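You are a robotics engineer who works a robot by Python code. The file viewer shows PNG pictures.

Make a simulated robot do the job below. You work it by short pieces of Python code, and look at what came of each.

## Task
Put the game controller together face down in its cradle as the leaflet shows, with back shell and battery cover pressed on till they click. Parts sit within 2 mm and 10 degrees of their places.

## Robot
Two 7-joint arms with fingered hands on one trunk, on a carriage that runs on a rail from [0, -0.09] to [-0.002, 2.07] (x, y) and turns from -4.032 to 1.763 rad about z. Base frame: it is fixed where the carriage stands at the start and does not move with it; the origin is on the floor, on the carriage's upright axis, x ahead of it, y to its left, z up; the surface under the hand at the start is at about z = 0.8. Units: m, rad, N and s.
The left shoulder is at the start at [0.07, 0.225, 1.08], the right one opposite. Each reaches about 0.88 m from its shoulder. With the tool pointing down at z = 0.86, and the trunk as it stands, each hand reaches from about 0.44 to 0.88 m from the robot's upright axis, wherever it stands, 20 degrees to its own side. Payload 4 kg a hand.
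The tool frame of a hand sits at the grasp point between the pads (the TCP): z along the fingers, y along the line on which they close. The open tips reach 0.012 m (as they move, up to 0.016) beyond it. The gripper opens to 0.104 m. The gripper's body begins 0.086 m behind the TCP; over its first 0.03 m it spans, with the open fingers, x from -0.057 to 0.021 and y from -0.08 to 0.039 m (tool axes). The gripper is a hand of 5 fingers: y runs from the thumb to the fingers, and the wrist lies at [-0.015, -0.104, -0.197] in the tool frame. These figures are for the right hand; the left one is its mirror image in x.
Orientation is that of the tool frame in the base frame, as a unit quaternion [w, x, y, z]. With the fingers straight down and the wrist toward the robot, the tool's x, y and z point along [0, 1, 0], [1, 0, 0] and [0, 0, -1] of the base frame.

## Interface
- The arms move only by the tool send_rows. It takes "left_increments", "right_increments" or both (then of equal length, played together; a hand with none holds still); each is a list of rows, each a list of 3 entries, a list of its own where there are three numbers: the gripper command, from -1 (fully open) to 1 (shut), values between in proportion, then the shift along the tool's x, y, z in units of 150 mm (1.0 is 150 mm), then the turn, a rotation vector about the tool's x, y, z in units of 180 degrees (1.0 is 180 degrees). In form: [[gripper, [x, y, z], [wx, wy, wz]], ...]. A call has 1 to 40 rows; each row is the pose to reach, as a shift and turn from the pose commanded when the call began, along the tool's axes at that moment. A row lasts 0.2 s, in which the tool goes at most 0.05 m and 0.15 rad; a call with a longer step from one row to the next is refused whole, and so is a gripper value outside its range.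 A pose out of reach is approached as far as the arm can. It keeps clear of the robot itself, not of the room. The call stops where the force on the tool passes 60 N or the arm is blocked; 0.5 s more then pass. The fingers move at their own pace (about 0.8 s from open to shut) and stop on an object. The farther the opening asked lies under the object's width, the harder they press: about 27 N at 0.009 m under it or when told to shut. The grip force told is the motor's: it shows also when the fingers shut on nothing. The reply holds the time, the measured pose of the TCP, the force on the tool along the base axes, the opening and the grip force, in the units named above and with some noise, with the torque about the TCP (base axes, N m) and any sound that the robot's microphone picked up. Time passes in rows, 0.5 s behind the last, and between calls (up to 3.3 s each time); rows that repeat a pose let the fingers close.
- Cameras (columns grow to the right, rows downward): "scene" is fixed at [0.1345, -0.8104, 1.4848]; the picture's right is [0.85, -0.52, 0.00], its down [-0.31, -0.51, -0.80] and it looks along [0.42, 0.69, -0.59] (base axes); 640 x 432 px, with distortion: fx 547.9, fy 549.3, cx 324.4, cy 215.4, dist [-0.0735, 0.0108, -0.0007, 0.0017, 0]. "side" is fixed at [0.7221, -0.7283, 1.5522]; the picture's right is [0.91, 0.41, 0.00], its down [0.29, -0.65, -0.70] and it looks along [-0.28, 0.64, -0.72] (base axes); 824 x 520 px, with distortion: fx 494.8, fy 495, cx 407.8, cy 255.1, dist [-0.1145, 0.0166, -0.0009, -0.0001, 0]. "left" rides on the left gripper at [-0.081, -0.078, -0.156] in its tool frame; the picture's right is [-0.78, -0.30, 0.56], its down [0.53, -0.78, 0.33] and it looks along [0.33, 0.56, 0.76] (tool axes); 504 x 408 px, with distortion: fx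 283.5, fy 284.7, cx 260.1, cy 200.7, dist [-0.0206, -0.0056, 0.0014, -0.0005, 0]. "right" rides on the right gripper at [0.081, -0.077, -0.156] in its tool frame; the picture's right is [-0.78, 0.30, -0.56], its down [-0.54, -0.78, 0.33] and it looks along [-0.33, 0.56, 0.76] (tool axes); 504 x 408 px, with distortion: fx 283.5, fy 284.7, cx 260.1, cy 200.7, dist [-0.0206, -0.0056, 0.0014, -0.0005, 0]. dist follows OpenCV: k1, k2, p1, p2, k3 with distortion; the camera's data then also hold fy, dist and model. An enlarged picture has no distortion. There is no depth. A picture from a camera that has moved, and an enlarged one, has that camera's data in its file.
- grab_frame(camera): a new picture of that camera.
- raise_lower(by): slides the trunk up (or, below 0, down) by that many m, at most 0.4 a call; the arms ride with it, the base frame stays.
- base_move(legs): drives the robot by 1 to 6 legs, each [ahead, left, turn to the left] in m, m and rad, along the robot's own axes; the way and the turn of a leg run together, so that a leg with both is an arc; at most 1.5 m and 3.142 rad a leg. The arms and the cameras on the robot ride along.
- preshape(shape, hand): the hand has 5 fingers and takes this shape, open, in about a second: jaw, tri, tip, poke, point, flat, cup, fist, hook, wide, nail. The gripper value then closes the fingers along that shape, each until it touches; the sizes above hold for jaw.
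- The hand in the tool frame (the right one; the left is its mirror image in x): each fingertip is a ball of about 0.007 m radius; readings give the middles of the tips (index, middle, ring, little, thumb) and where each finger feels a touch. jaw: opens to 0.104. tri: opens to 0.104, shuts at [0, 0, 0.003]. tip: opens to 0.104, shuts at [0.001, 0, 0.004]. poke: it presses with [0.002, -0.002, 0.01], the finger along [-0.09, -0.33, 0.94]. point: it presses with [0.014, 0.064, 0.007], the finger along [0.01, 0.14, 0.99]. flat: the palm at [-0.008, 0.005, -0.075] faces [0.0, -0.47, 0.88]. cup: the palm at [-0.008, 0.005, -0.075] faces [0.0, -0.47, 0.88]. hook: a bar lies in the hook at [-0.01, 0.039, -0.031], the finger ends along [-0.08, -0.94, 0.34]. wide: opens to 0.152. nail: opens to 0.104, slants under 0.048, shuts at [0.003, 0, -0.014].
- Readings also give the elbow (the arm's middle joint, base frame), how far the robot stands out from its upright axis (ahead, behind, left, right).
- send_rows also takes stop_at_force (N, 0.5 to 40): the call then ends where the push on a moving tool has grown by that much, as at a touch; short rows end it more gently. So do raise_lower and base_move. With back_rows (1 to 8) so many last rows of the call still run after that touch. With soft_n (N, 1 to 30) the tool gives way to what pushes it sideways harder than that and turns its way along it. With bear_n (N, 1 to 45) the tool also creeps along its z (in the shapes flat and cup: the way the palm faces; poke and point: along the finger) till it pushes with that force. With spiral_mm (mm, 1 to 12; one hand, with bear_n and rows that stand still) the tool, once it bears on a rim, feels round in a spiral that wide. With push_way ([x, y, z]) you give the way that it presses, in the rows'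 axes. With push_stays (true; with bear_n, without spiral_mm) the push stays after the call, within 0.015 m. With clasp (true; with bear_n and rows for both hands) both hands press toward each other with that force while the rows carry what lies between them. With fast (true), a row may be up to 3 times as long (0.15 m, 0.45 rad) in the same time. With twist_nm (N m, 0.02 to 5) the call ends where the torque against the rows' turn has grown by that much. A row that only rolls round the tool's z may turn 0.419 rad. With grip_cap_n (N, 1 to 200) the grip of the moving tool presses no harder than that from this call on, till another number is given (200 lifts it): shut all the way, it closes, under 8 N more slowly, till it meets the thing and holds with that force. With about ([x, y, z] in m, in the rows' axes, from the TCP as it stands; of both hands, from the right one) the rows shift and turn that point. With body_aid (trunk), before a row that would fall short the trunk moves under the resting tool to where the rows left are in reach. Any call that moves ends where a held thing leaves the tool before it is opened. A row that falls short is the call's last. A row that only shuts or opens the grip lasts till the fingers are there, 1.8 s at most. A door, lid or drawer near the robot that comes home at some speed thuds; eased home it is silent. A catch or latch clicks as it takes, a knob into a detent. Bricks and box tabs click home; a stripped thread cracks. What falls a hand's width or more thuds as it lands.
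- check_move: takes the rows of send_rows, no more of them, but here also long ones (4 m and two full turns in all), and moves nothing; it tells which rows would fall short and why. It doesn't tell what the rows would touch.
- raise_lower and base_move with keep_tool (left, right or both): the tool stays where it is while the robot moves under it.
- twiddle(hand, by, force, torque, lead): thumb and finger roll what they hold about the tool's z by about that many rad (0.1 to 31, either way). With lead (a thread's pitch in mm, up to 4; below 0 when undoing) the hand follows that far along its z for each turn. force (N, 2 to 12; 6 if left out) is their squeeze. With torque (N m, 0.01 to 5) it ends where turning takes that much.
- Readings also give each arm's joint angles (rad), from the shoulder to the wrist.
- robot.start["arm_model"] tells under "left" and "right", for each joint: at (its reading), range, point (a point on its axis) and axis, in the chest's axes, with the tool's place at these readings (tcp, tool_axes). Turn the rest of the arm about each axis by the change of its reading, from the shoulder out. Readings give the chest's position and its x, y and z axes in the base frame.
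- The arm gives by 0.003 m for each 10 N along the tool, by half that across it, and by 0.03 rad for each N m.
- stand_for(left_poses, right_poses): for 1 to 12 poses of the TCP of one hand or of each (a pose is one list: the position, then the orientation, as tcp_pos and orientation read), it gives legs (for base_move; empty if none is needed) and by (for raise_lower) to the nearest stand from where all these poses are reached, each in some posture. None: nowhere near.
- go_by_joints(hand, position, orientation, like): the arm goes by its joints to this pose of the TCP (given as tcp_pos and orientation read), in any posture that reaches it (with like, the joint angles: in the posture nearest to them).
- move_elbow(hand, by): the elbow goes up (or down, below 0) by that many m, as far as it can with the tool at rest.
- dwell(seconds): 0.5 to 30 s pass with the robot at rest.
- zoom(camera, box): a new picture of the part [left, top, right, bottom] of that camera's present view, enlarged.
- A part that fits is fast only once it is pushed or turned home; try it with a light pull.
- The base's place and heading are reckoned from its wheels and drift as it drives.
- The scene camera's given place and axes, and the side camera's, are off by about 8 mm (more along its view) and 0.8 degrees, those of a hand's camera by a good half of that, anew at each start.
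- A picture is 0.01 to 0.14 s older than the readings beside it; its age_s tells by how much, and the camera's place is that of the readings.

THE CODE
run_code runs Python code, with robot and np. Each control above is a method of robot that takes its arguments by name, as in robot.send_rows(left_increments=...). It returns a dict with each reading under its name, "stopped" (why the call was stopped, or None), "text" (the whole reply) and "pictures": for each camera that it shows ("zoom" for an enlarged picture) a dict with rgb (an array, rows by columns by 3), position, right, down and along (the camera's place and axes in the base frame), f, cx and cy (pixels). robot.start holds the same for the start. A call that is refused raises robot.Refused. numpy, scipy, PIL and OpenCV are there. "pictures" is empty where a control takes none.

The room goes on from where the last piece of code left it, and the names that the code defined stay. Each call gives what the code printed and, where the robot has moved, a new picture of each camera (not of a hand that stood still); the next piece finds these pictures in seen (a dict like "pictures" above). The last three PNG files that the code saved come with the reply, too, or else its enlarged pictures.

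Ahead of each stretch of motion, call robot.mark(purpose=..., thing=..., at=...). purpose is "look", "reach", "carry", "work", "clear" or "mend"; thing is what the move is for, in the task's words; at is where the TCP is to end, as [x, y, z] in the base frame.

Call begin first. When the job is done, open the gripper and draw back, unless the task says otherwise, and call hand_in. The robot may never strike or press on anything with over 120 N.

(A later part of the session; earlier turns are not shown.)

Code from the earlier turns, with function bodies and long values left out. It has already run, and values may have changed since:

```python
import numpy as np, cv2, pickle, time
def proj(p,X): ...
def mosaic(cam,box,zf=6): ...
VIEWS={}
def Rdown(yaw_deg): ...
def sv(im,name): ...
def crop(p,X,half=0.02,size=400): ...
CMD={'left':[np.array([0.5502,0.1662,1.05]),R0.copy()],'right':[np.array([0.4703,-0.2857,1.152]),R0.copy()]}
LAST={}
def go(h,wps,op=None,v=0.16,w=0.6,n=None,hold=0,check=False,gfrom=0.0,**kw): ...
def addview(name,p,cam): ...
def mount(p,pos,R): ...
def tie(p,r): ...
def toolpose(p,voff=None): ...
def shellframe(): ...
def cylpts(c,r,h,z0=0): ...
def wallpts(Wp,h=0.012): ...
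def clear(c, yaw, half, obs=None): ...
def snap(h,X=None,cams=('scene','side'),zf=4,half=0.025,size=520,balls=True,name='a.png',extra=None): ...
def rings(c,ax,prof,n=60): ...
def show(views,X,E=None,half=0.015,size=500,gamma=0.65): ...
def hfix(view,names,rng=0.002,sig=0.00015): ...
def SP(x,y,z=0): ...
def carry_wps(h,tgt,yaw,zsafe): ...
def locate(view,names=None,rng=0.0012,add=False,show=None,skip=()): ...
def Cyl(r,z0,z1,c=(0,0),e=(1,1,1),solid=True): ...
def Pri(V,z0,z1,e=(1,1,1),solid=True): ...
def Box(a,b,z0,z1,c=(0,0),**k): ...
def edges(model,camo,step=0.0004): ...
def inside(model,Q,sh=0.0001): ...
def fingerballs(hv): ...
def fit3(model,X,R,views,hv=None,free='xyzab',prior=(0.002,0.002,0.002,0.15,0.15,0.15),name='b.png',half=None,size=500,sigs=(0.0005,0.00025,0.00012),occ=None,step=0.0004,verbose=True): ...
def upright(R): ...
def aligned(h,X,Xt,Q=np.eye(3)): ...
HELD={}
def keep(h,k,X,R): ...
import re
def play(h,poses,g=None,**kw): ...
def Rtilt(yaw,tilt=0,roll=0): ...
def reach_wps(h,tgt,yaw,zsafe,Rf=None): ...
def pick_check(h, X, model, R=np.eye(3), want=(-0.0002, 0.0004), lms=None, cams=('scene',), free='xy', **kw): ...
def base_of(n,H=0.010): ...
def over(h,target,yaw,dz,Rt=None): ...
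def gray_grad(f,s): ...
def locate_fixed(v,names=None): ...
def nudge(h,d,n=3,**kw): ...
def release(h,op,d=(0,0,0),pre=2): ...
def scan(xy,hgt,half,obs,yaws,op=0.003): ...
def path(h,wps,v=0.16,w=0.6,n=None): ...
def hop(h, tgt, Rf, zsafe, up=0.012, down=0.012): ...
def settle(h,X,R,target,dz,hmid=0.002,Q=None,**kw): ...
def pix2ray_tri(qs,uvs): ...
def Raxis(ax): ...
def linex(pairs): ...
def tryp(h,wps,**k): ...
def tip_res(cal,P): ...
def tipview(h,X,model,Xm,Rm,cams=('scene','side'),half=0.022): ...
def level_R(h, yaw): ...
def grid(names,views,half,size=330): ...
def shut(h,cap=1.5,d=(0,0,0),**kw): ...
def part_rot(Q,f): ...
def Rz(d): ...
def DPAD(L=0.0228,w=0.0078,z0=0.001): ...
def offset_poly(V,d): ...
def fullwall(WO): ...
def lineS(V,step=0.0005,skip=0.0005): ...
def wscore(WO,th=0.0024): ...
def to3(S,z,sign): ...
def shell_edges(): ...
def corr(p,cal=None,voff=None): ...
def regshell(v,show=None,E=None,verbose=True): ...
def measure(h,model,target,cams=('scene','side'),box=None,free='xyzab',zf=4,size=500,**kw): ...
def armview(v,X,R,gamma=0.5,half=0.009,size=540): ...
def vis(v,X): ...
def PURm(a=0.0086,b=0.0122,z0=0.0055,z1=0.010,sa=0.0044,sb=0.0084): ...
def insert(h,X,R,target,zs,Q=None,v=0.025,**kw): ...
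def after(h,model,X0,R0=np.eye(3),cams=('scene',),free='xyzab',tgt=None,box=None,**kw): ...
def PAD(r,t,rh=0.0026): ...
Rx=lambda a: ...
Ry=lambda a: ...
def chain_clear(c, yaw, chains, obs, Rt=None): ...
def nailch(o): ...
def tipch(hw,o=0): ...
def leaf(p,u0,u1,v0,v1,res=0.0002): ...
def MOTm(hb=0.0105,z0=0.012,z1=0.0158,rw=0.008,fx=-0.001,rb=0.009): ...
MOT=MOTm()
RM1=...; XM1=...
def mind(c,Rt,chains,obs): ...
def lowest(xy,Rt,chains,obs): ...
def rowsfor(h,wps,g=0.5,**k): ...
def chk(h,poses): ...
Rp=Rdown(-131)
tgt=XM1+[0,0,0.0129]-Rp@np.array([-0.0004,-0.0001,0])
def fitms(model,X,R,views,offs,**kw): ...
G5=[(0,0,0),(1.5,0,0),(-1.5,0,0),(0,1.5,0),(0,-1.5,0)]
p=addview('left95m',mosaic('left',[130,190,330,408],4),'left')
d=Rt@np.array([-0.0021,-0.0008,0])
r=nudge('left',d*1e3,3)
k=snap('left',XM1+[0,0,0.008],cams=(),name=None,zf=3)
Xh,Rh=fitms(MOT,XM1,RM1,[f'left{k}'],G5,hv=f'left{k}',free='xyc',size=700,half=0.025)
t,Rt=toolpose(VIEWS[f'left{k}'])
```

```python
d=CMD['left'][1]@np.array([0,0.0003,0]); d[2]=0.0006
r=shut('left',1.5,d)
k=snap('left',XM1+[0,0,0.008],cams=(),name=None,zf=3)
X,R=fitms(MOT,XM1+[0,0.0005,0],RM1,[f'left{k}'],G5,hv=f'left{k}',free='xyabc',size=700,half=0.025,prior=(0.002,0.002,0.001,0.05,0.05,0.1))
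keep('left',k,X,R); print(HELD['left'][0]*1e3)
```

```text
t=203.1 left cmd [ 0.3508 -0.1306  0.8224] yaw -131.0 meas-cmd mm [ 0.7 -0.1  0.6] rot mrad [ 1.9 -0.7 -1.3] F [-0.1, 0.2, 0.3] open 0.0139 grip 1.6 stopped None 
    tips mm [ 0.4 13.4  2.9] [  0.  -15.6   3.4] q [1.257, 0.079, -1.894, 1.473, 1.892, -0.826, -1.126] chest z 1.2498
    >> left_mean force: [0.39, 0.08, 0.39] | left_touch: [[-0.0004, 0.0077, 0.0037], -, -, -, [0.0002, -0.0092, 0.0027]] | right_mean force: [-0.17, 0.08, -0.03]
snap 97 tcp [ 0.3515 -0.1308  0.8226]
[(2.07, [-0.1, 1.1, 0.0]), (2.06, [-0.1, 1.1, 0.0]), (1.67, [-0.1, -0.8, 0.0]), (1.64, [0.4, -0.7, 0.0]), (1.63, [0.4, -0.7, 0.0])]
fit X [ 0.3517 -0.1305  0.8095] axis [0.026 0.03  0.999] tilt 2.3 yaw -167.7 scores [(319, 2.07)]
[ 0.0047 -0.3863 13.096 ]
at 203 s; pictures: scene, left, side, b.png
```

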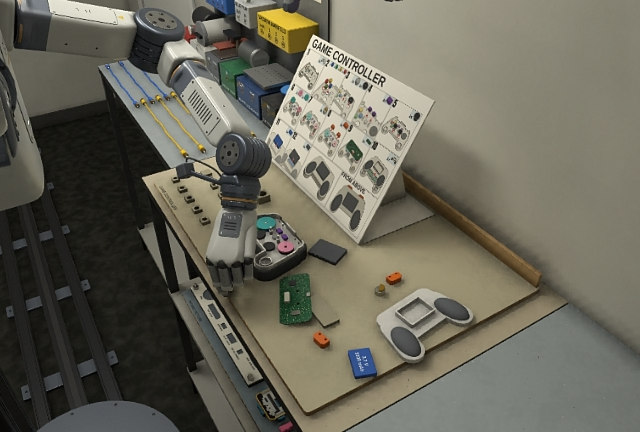

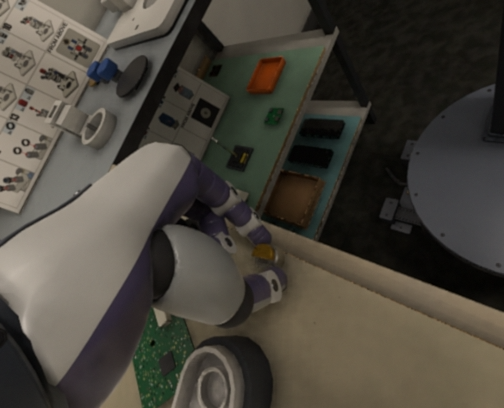

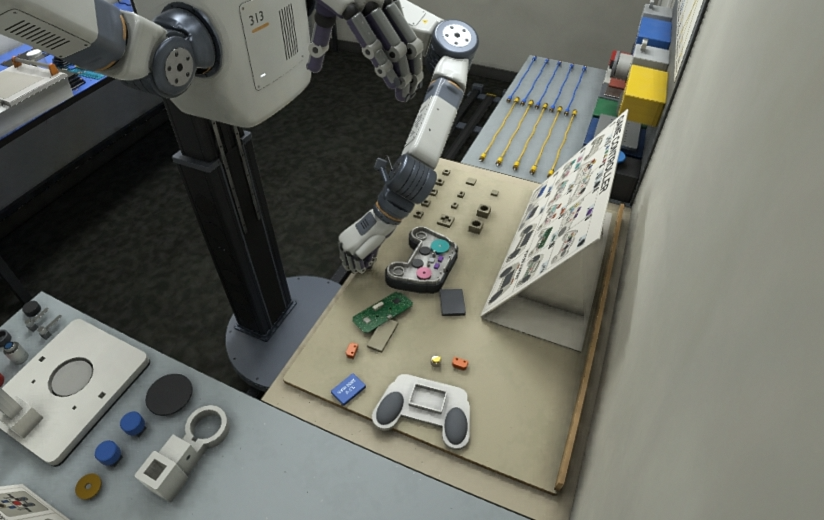

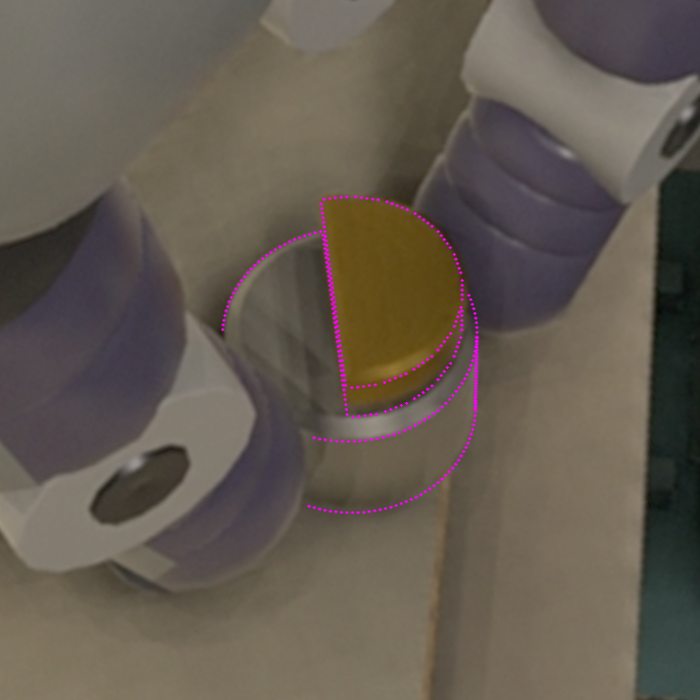

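```python
GM1=SP(-49,-57,0)
Rt=HELD['left'][1].T
Rt=Rdown(36.7)
tgt=over('left',GM1,0,0.0135,Rt); print(tgt)
robot.mark(purpose='carry',thing='first rumble motor',at=(tgt-[0,0,0.006]).tolist())
p0,R0_=CMD['left']
W=[(p0+[0,0,0.012],R0_,0.4),(p0+[0.012,0.002,0.036],-115),(tgt*0.8+p0*0.2+[0,0,0.020],5),(tgt+[0,0,0.009],34),(tgt,Rt,0.5)]
r=go('left',W,hold=2,check=True,grip_cap_n=3.5,w=0.65)
if r: X,R=measure('left',MOT,GM1,cams=('scene','side'),free='xyzabc',prior=(0.0015,0.0015,0.001,0.08,0.08,0.1),box=[170,40,490,408],size=600)
```

```text
[ 0.4312 -0.1205  0.8543]
t=209.5 left cmd [ 0.4312 -0.1205  0.8543] yaw 36.7 meas-cmd mm [ 0.5 -1.8  0.2] rot mrad [-5.4  2.7 -3.3] F [-1.1, 0.7, 0.5] open 0.0136 grip 3.6 stopped None 
    tips mm [-1.1 12.8  4.4] [ -0.5 -15.4   3.7] q [0.904, -0.166, -1.534, 1.463, 0.351, -2.0, 2.091] chest z 1.2499
    >> left_mean force: [-0.09, -0.05, -0.29] | left_touch: [[-0.0015, 0.0076, 0.0041], -, -, -, [0.0, -0.0092, 0.0026]] | right_mean force: [-0.44, 0.34, 0.09]
left98 edges 372 / 433 med err 0.08 x [-0.18 -0.57  3.23  0.06  0.14  0.2 ] tcp [ 0.432  -0.1222  0.8548]
scene98 edges 385 / 518 med err 0.11 x [ 0.29  0.07 -2.3 ] 
side98 edges 536 / 670 med err 0.10 x [ 0.29 -0.03 -3.4 ] 
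fit X [ 0.4316 -0.1232  0.8421] axis [-0.023 -0.014  1.   ] tilt 1.6 yaw -1.0 scores [(315, 2.31), (261, 1.79), (279, 1.92)]
view 98 part - target mm [ 0.69 -2.44 14.33] in tool [-0.6  -0.86 12.73] tcp-cmd [ 0.73 -1.64  0.46]
at 210 s; pictures: scene, left, side, b.png
```

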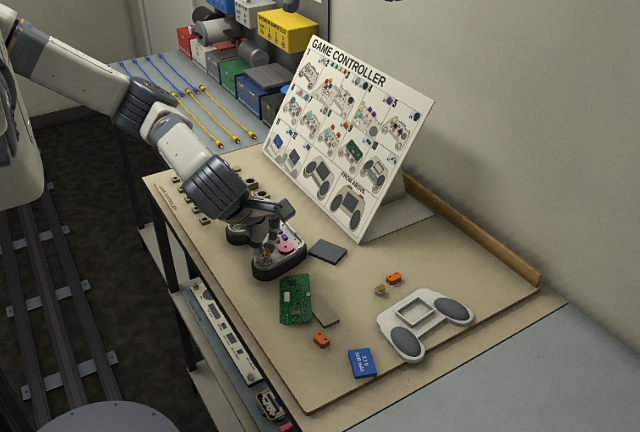

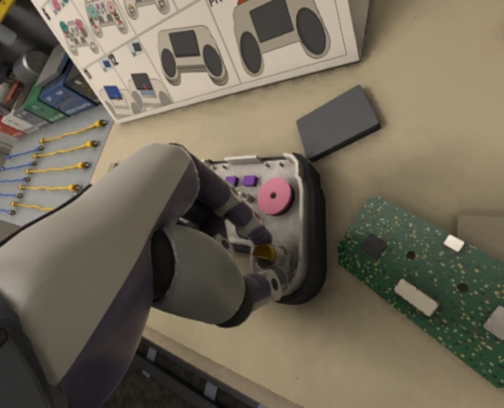

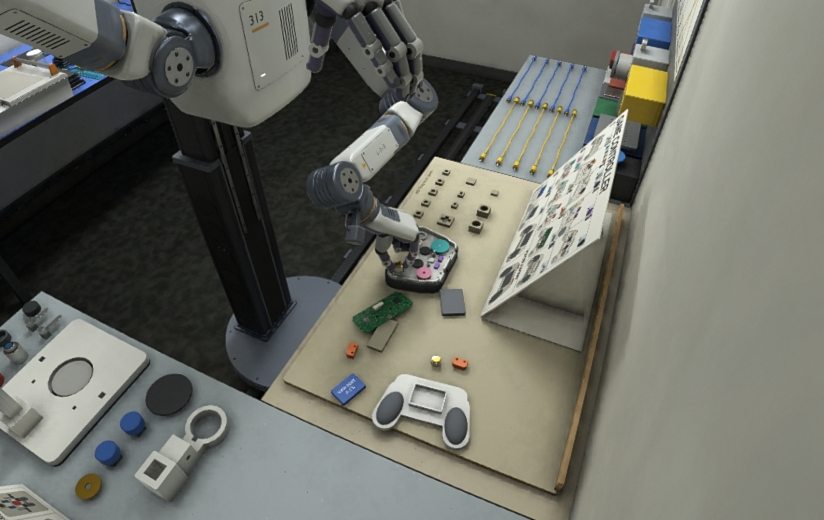

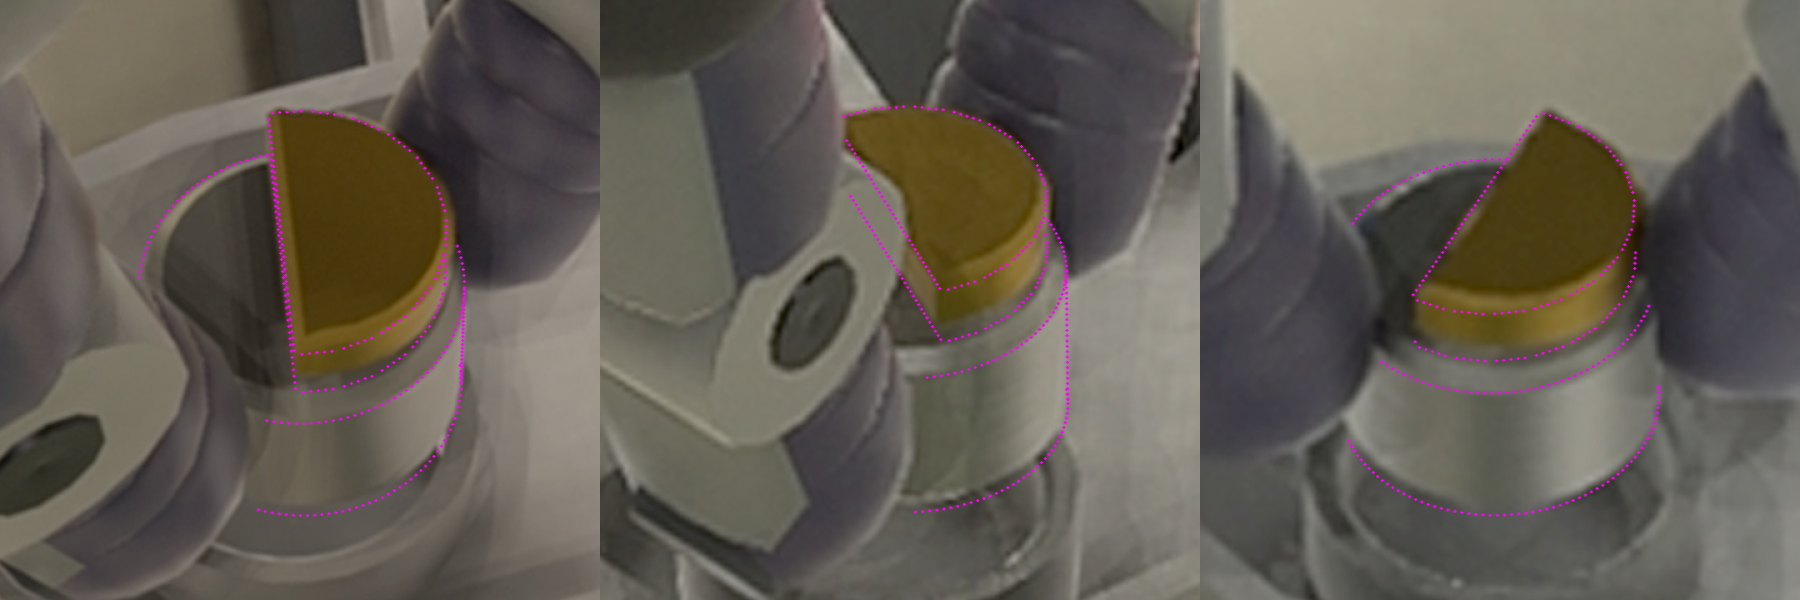

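```python
def half(rw,fx,n=13):
    a0=np.arccos(fx/rw); return [[rw*np.cos(a),rw*np.sin(a)] for a in np.linspace(-a0,a0,n)]
def MOTc(zb=0.001,hb=0.011,ht=0.012,rt=0.008,z0=0.0126,z1=0.0155,z2=0.016,rw=0.008,fx=-0.0012):
    return [Cyl(0.009,zb,hb),Cyl(rt,hb,ht,e=(0,1,0)),Pri(half(rw,fx),z0,z1,e=(1,1,0)),Pri(half(rw-0.0005,fx+0.0005),z1,z2,e=(0,1,0))]
def overlay(model,X,R,views,half_=0.013,size=600):
    ims=[]
    for v in views:
        q=crop(VIEWS[v],X+R@[0,0,0.008],half_,size); im=(255*(q['rgb']/255.)**0.7).astype(np.uint8)
        co=R.T@(q['position']-X); P,T=edges(model,co,0.0007); D=co-P; D/=np.linalg.norm(D,axis=1)[:,None]
        vs=~inside(model,P[:,None]+D[:,None]*np.arange(0.0003,0.03,0.0003)[None,:,None]).any(1)
        for u,w in proj(q,X+P[vs]@R.T): cv2.circle(im,(int(u*16),int(w*16)),14,(255,0,255),-1,cv2.LINE_AA,4)
        ims.append(im)
    return np.hstack(ims)
MOT2=MOTc()
Xa,Ra=fit3(MOT2,XM1,RM1,['sceneM1','sideM1','left81','left76'],free='xyc',name=None)
sv(overlay(MOT2,Xa,Ra,['sceneM1','sideM1','left81']),'a.png')
X,R=fit3(MOT2,X,R,['left98','scene98','side98'],hv='left98',free='xyzabc',size=600,prior=(0.0015,0.0015,0.001,0.08,0.08,0.1)); print((X-GM1)*1e3)
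```

```text
fit X [ 0.352  -0.1317  0.8095] axis [0. 0. 1.] tilt 0.0 yaw -168.3 scores [(570, 1.91), (571, 2.22), (559, 2.09), (568, 1.94)]
fit X [ 0.4317 -0.1226  0.842 ] axis [-0.008 -0.044  0.999] tilt 2.6 yaw -0.7 scores [(472, 2.35), (380, 2.08), (444, 2.06)]
[ 0.775  -1.8684 14.2385]
at 210 s; pictures: a.png, b.png
```

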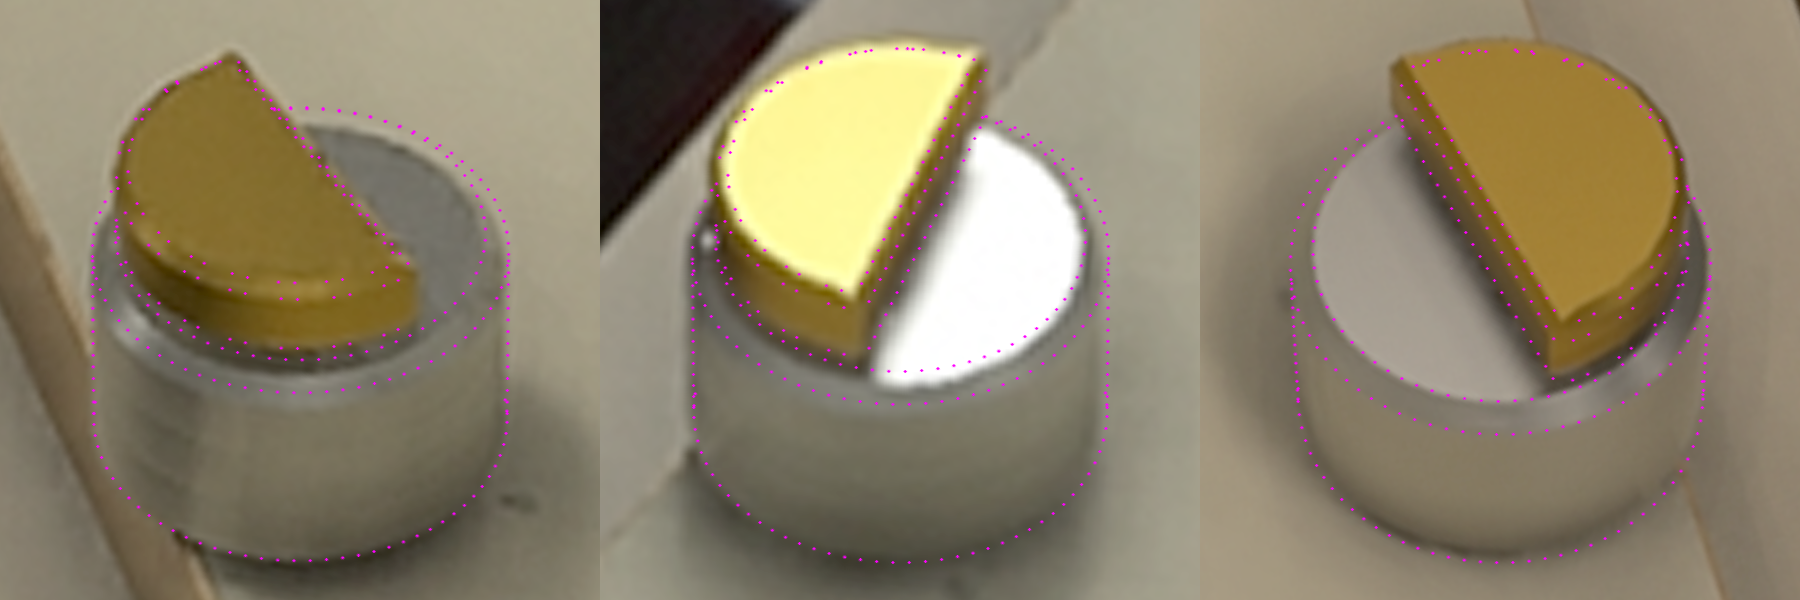

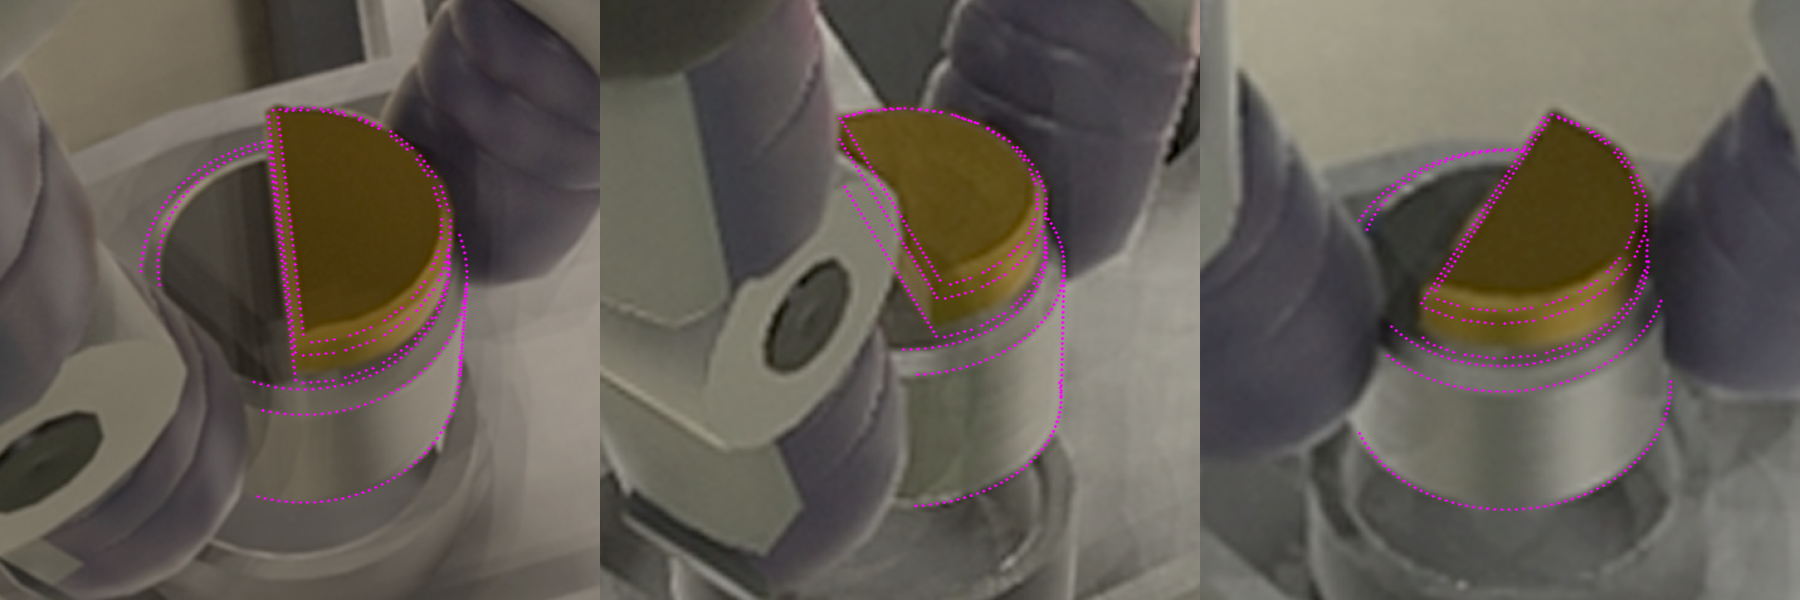

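```python
import io,contextlib
def fitq(*a,**kw):
    f=io.StringIO()
    with contextlib.redirect_stdout(f): Xi,Ri=fit3(*a,**kw)
    sc=re.findall(r'\((\d+), ([\d.]+)\)',f.getvalue()); return sum(int(a)*float(b) for a,b in sc)/max(1,sum(int(a) for a,b in sc)),Xi,Ri
for kw in [dict(hb=0.0105,ht=0.0115,z0=0.0125,z1=0.0156,z2=0.0162),dict(hb=0.0105,ht=0.0115,z0=0.0123,z1=0.0154,z2=0.016,rw=0.0082),dict(hb=0.0103,ht=0.0113,z0=0.0123,z1=0.0158,z2=0.0164,fx=-0.001)]:
    s,Xa,Ra=fitq(MOTc(**kw),XM1,RM1,['sceneM1','sideM1','left81','left76'],free='xyc',name=None,sigs=(0.00025,0.00012)); print(kw,round(s,3),Xa)
MOT2=MOTc(hb=0.0105,ht=0.0115,z0=0.0125,z1=0.0156,z2=0.0162)
def fitrs(model,X,R,views,rots,cen=0.008,name='b.png',**kw):
    out=[]
    for a,b in rots:
        R1=Rx(a)@Ry(b)@R; X1=X+(R-R1)@np.array([0,0,cen]); out.append(fitq(model,X1,R1,views,name=None,**kw))
    out.sort(key=lambda o:-o[0]); print([(round(s,2),Ri[:2,2].round(2).tolist(),((Xi-X)*1e3).round(1).tolist()) for s,Xi,Ri in out])
    kw['sigs']=(0.00012,); return fit3(model,out[0][1],out[0][2],views,name=name,**kw)
X,R=fitrs(MOT2,GM1+np.array([0.7,-2.2,14.3])*1e-3,np.eye(3),['left98','scene98','side98'],[(0,0),(-5,0),(-9,0),(-5,4),(-5,-4)],hv='left98',free='xyzabc',size=600,prior=(0.0015,0.0015,0.001,0.1,0.1,0.1),sigs=(0.00025,0.00012)); print((X-GM1)*1e3)
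```

```text
{'hb': 0.0105, 'ht': 0.0115, 'z0': 0.0125, 'z1': 0.0156, 'z2': 0.0162} 2.258 [ 0.352  -0.132   0.8095]
{'hb': 0.0105, 'ht': 0.0115, 'z0': 0.0123, 'z1': 0.0154, 'z2': 0.016, 'rw': 0.0082} 2.205 [ 0.352  -0.132   0.8095]
{'hb': 0.0103, 'ht': 0.0113, 'z0': 0.0123, 'z1': 0.0158, 'z2': 0.0164, 'fx': -0.001} 2.218 [ 0.352  -0.132   0.8095]
[(2.39, [-0.0, 0.02], [0.0, -0.2, -0.3]), (2.39, [-0.0, 0.02], [0.0, -0.2, -0.3]), (2.39, [-0.0, 0.02], [0.0, -0.2, -0.2]), (2.39, [-0.0, 0.02], [0.0, -0.2, -0.3]), (2.38, [-0.0, 0.02], [0.0, -0.2, -0.3])]
fit X [ 0.4316 -0.1231  0.8418] axis [-0.004  0.016  1.   ] tilt 1.0 yaw -0.8 scores [(469, 2.62), (380, 2.09), (435, 2.4)]
[ 0.7269 -2.3431 14.0369]
at 210 s; pictures: b.png
```

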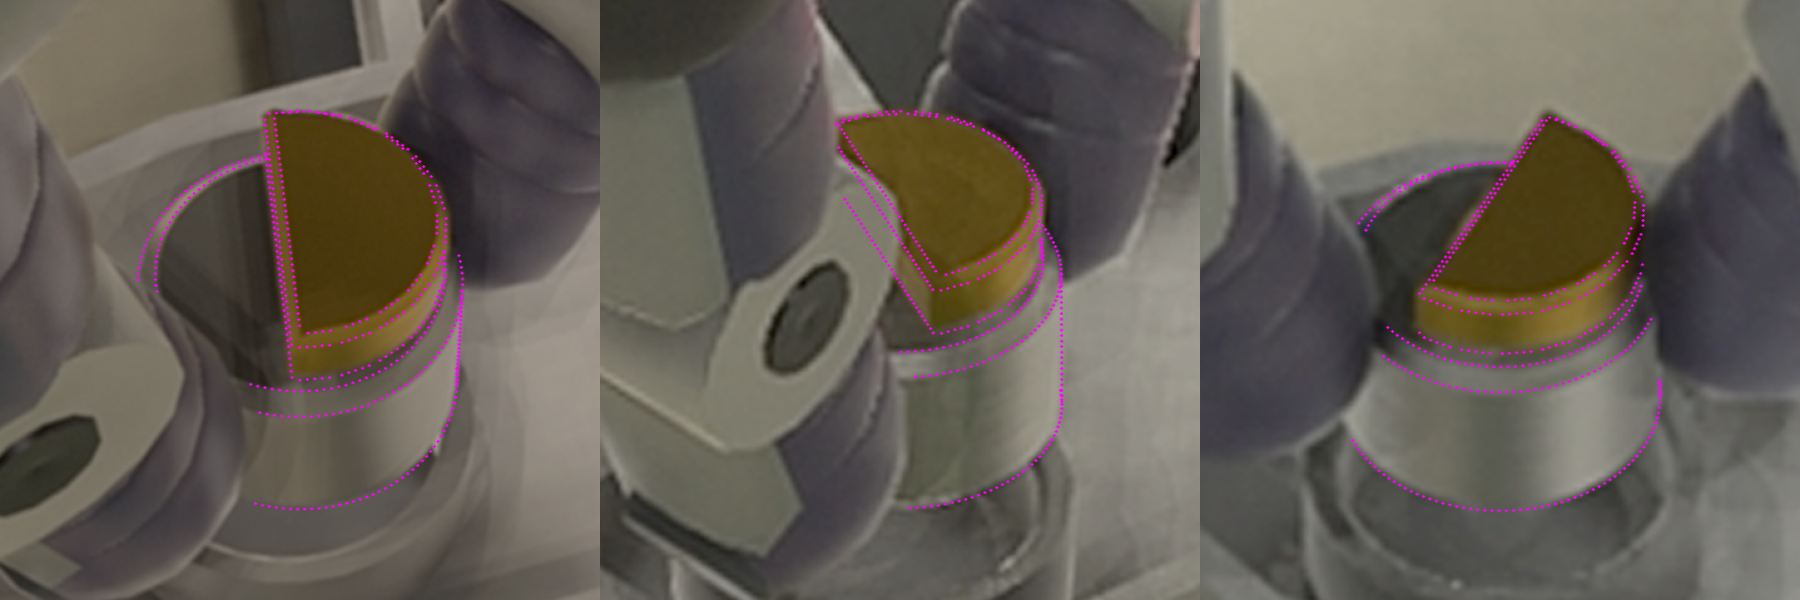

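```python
keep('left',98,X,R)
r=insert('left',X,R,GM1,[0.0125,0.0075],Q=np.eye(3),v=0.012)
X,R=measure('left',MOT2,GM1,cams=('scene','side'),free='xyzabc',prior=(0.001,0.001,0.001,0.03,0.03,0.05),box=[170,40,490,408],size=600,sigs=(0.00025,0.00012))
```

```text
t=210.7 left cmd [ 0.4305 -0.1182  0.8478] yaw 36.7 meas-cmd mm [ 1.  -1.4 -0.8] rot mrad [-5.4  2.7 -3.3] F [-0.5, -1.3, -0.7] open 0.014 grip 3.7 stopped None 
    tips mm [-0.7 11.9  3.9] [ -0.2 -14.    2.8] q [0.894, -0.155, -1.541, 1.461, 0.342, -1.988, 2.094] chest z 1.2499
    >> left_touch: [[-0.0008, 0.008, 0.004], -, -, -, [0.0, -0.009, 0.004]]
left99 edges 358 / 423 med err 0.08 x [ 0.14 -0.47  0.66 -0.23  0.43  0.63] tcp [ 0.4317 -0.1189  0.8478]
scene99 edges 335 / 454 med err 0.10 x [ 0.21  0.02 -2.5 ] 
side99 edges 533 / 658 med err 0.10 x [ 0.3  -0.08 -3.34] 
fit X [ 0.4314 -0.1197  0.8351] axis [0.004 0.012 1.   ] tilt 0.7 yaw -1.3 scores [(451, 2.38), (369, 2.25), (414, 2.36)]
view 99 part - target mm [0.51 1.06 7.31] in tool [-0.48 -0.66 12.76] tcp-cmd [ 1.17 -0.68  0.01]
at 211 s; pictures: scene, left, side, b.png
```

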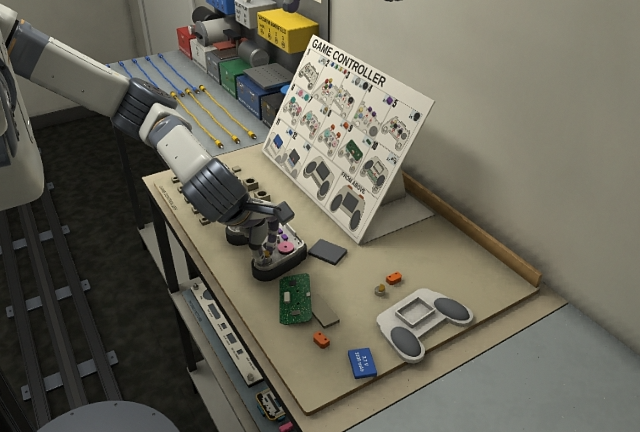

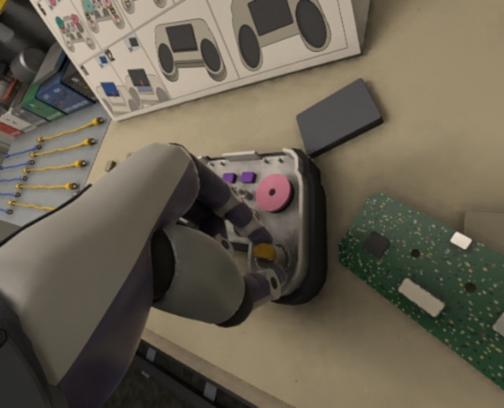

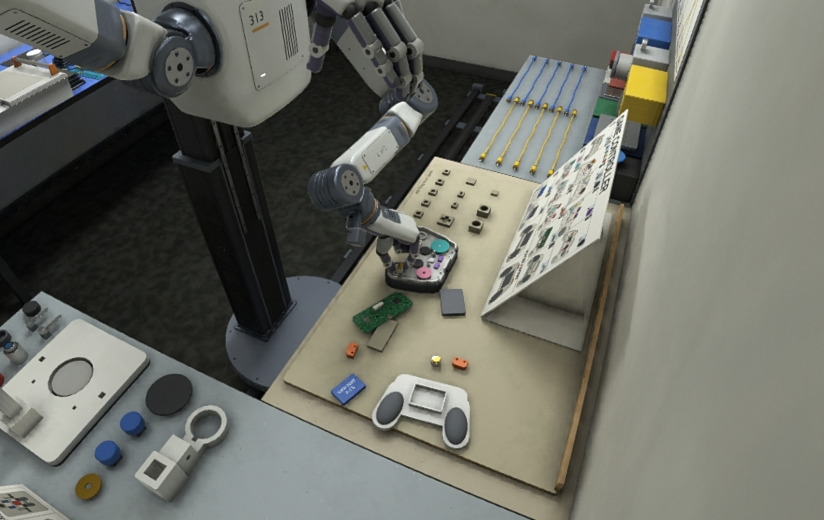

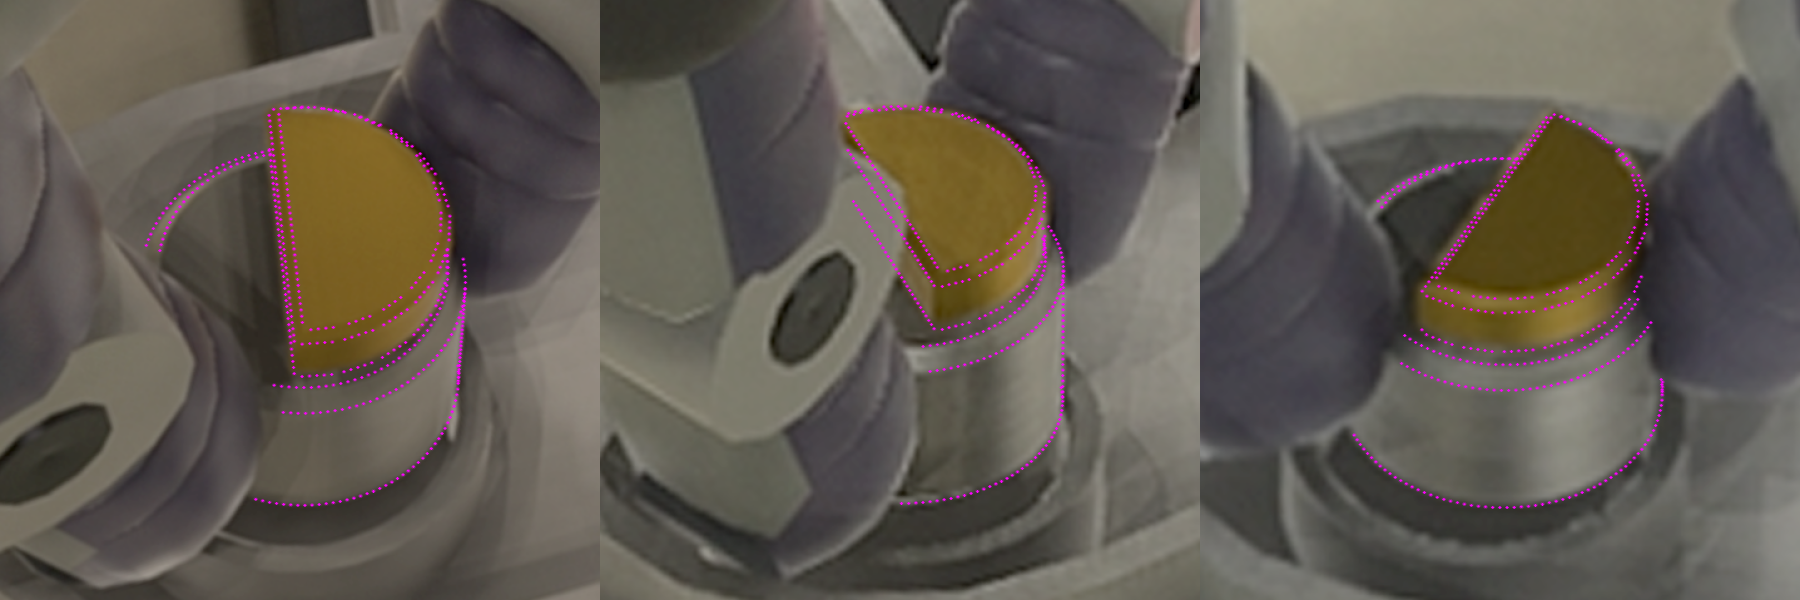

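```python
p0,Rc=CMD['left']
r=play('left',[(p0+np.array(d)*1e-3,Rc) for d in [(-0.3,-0.7,0),(-0.45,-0.95,-0.5),(-0.45,-0.95,-1.5),(-0.45,-0.95,-1.5)]],grip_cap_n=2.5)
X,R=measure('left',MOT2,GM1,cams=('scene','side'),free='xyzabc',prior=(0.001,0.001,0.001,0.03,0.03,0.05),box=[170,40,490,408],size=600,sigs=(0.00025,0.00012))
```

```text
t=211.8 left cmd [ 0.4301 -0.1191  0.8463] yaw 36.7 meas-cmd mm [ 1.3 -1.4 -0.7] rot mrad [-5.4  2.7 -3.3] F [0.5, -0.1, 1.2] open 0.0104 grip 3.3 stopped None 
    tips mm [-0.9 11.   3.5] [  0.3 -12.2   2.1] q [0.89, -0.161, -1.545, 1.456, 0.34, -1.984, 2.094] chest z 1.2499
    >> left_touch: [[-0.0012, 0.0077, 0.004], -, -, -, [-0.0009, -0.0119, 0.0037]]
left100 edges 331 / 410 med err 0.08 x [-0.74 -0.19  2.2  -0.05  0.56  0.11] tcp [ 0.4314 -0.1199  0.8458]
scene100 edges 313 / 420 med err 0.10 x [-0.11 -0.33 -3.41] 
side100 edges 515 / 647 med err 0.10 x [-0.02 -0.45 -4.18] 
fit X [ 0.4313 -0.1212  0.8325] axis [-0.003  0.027  1.   ] tilt 1.6 yaw -1.0 scores [(423, 2.29), (324, 1.85), (382, 2.0)]
view 100 part - target mm [ 0.42 -0.4   4.75] in tool [-0.94 -0.73 13.35] tcp-cmd [ 1.3  -0.8  -0.46]
at 212 s; pictures: scene, left, side, b.png
```

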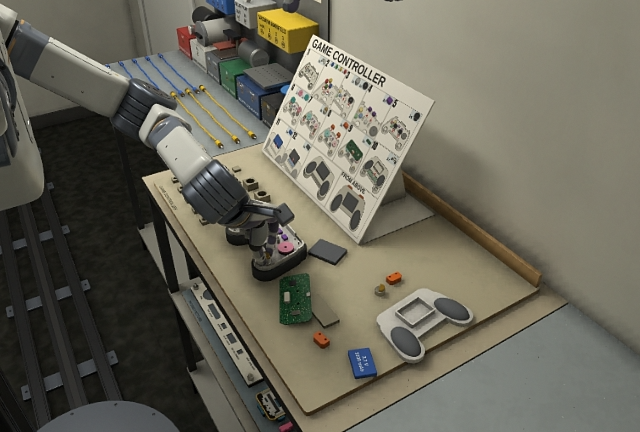

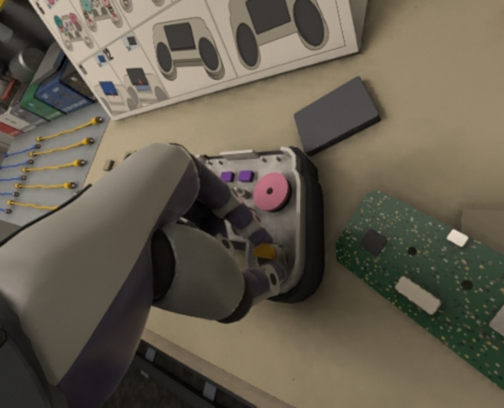

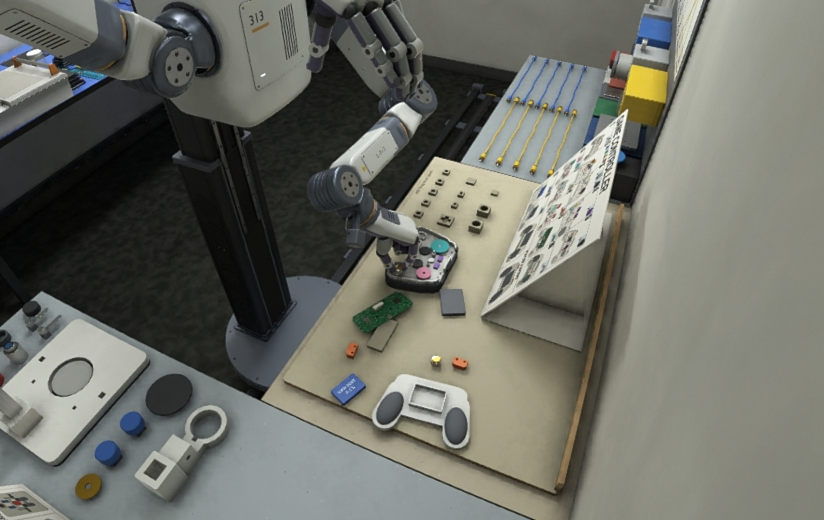

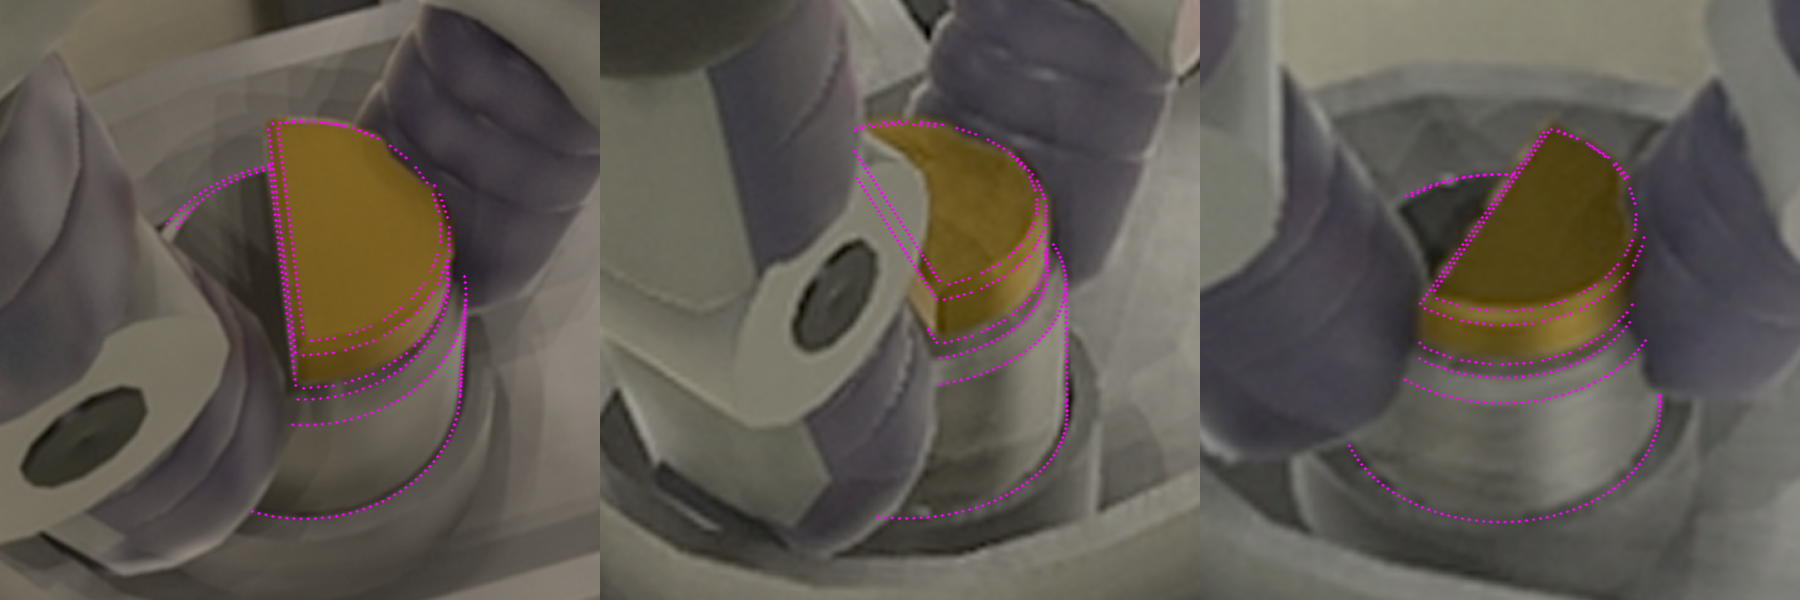

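```python
c=GM1+[-0.008,-0.006,0.012]
sv(np.vstack([show([f'left{k}',f'scene{k}',f'side{k}'],c,half=0.028,size=560,gamma=0.6) for k in (98,99,100)]),'a.png')
```

```text
at 212 s; pictures: a.png
```

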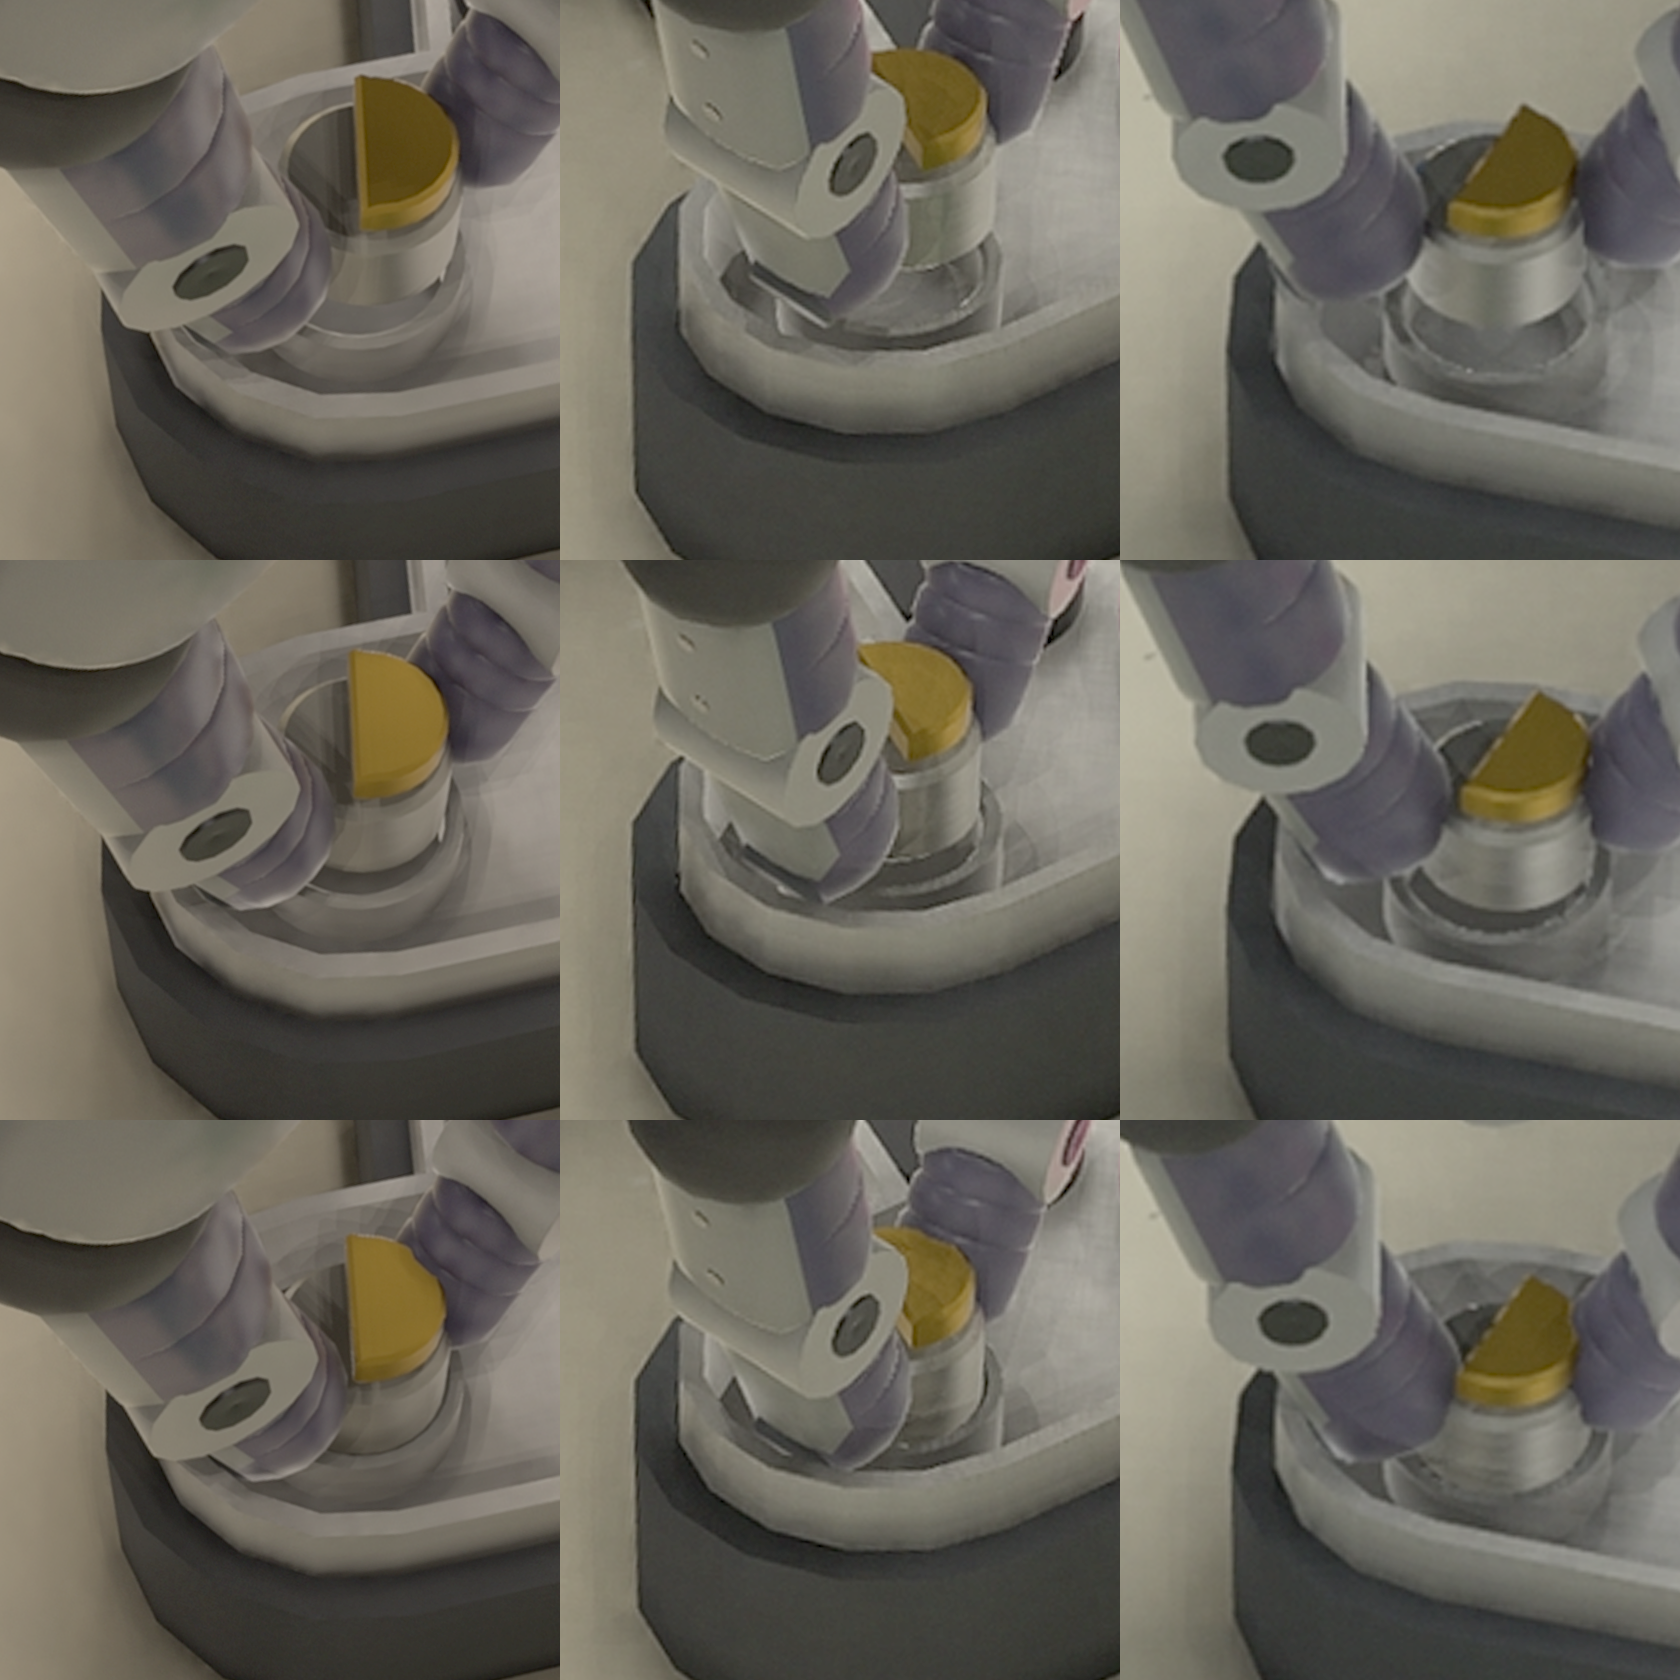

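```python
robot.mark(purpose='mend',thing='first rumble motor',at=(CMD['left'][0]+[0,0,0.0066]).tolist())
p0,Rc=CMD['left']
r=play('left',[(p0+np.array(d)*1e-3,Rc) for d in [(0,0.1,2),(-0.1,0.2,4.8),(-0.1,0.3,6.8),(-0.1,0.3,6.8)]],grip_cap_n=2.0)
X,R=measure('left',MOT2,GM1,cams=('scene','side'),free='xyzabc',prior=(0.001,0.001,0.001,0.05,0.05,0.05),box=[170,40,490,408],size=600,sigs=(0.0004,0.00025,0.00012))
```

```text
t=212.8 left cmd [ 0.43   -0.1188  0.8531] yaw 36.7 meas-cmd mm [ 0.9 -0.4 -0.4] rot mrad [-5.4  2.7 -3.3] F [0.2, 0.6, 0.0] open 0.0088 grip 1.7 stopped None 
    tips mm [-0.7  9.7  4.4] [  0.1 -12.7   3.4] q [0.895, -0.159, -1.536, 1.471, 0.344, -2.0, 2.091] chest z 1.2499
    >> left_touch: [[-0.0013, 0.0083, 0.0045], -, -, -, [-0.0001, -0.0087, 0.0047]]
left101 edges 373 / 428 med err 0.08 x [-0.49  0.05  0.27  0.24 -0.37 -0.15] tcp [ 0.4308 -0.1196  0.8525]
scene101 edges 371 / 505 med err 0.11 x [-0.41 -0.23  1.16] 
side101 edges 559 / 702 med err 0.11 x [-0.36 -0.34 -0.19] 
fit X [ 0.43   -0.1211  0.8379] axis [0.047 0.032 0.998] tilt 3.2 yaw -1.1 scores [(401, 2.22), (305, 1.77), (361, 2.39)]
view 101 part - target mm [-0.91 -0.3  10.19] in tool [-0.67 -1.51 14.54] tcp-cmd [ 0.88 -0.76 -0.63]
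at 213 s; pictures: scene, left, side, b.png
```

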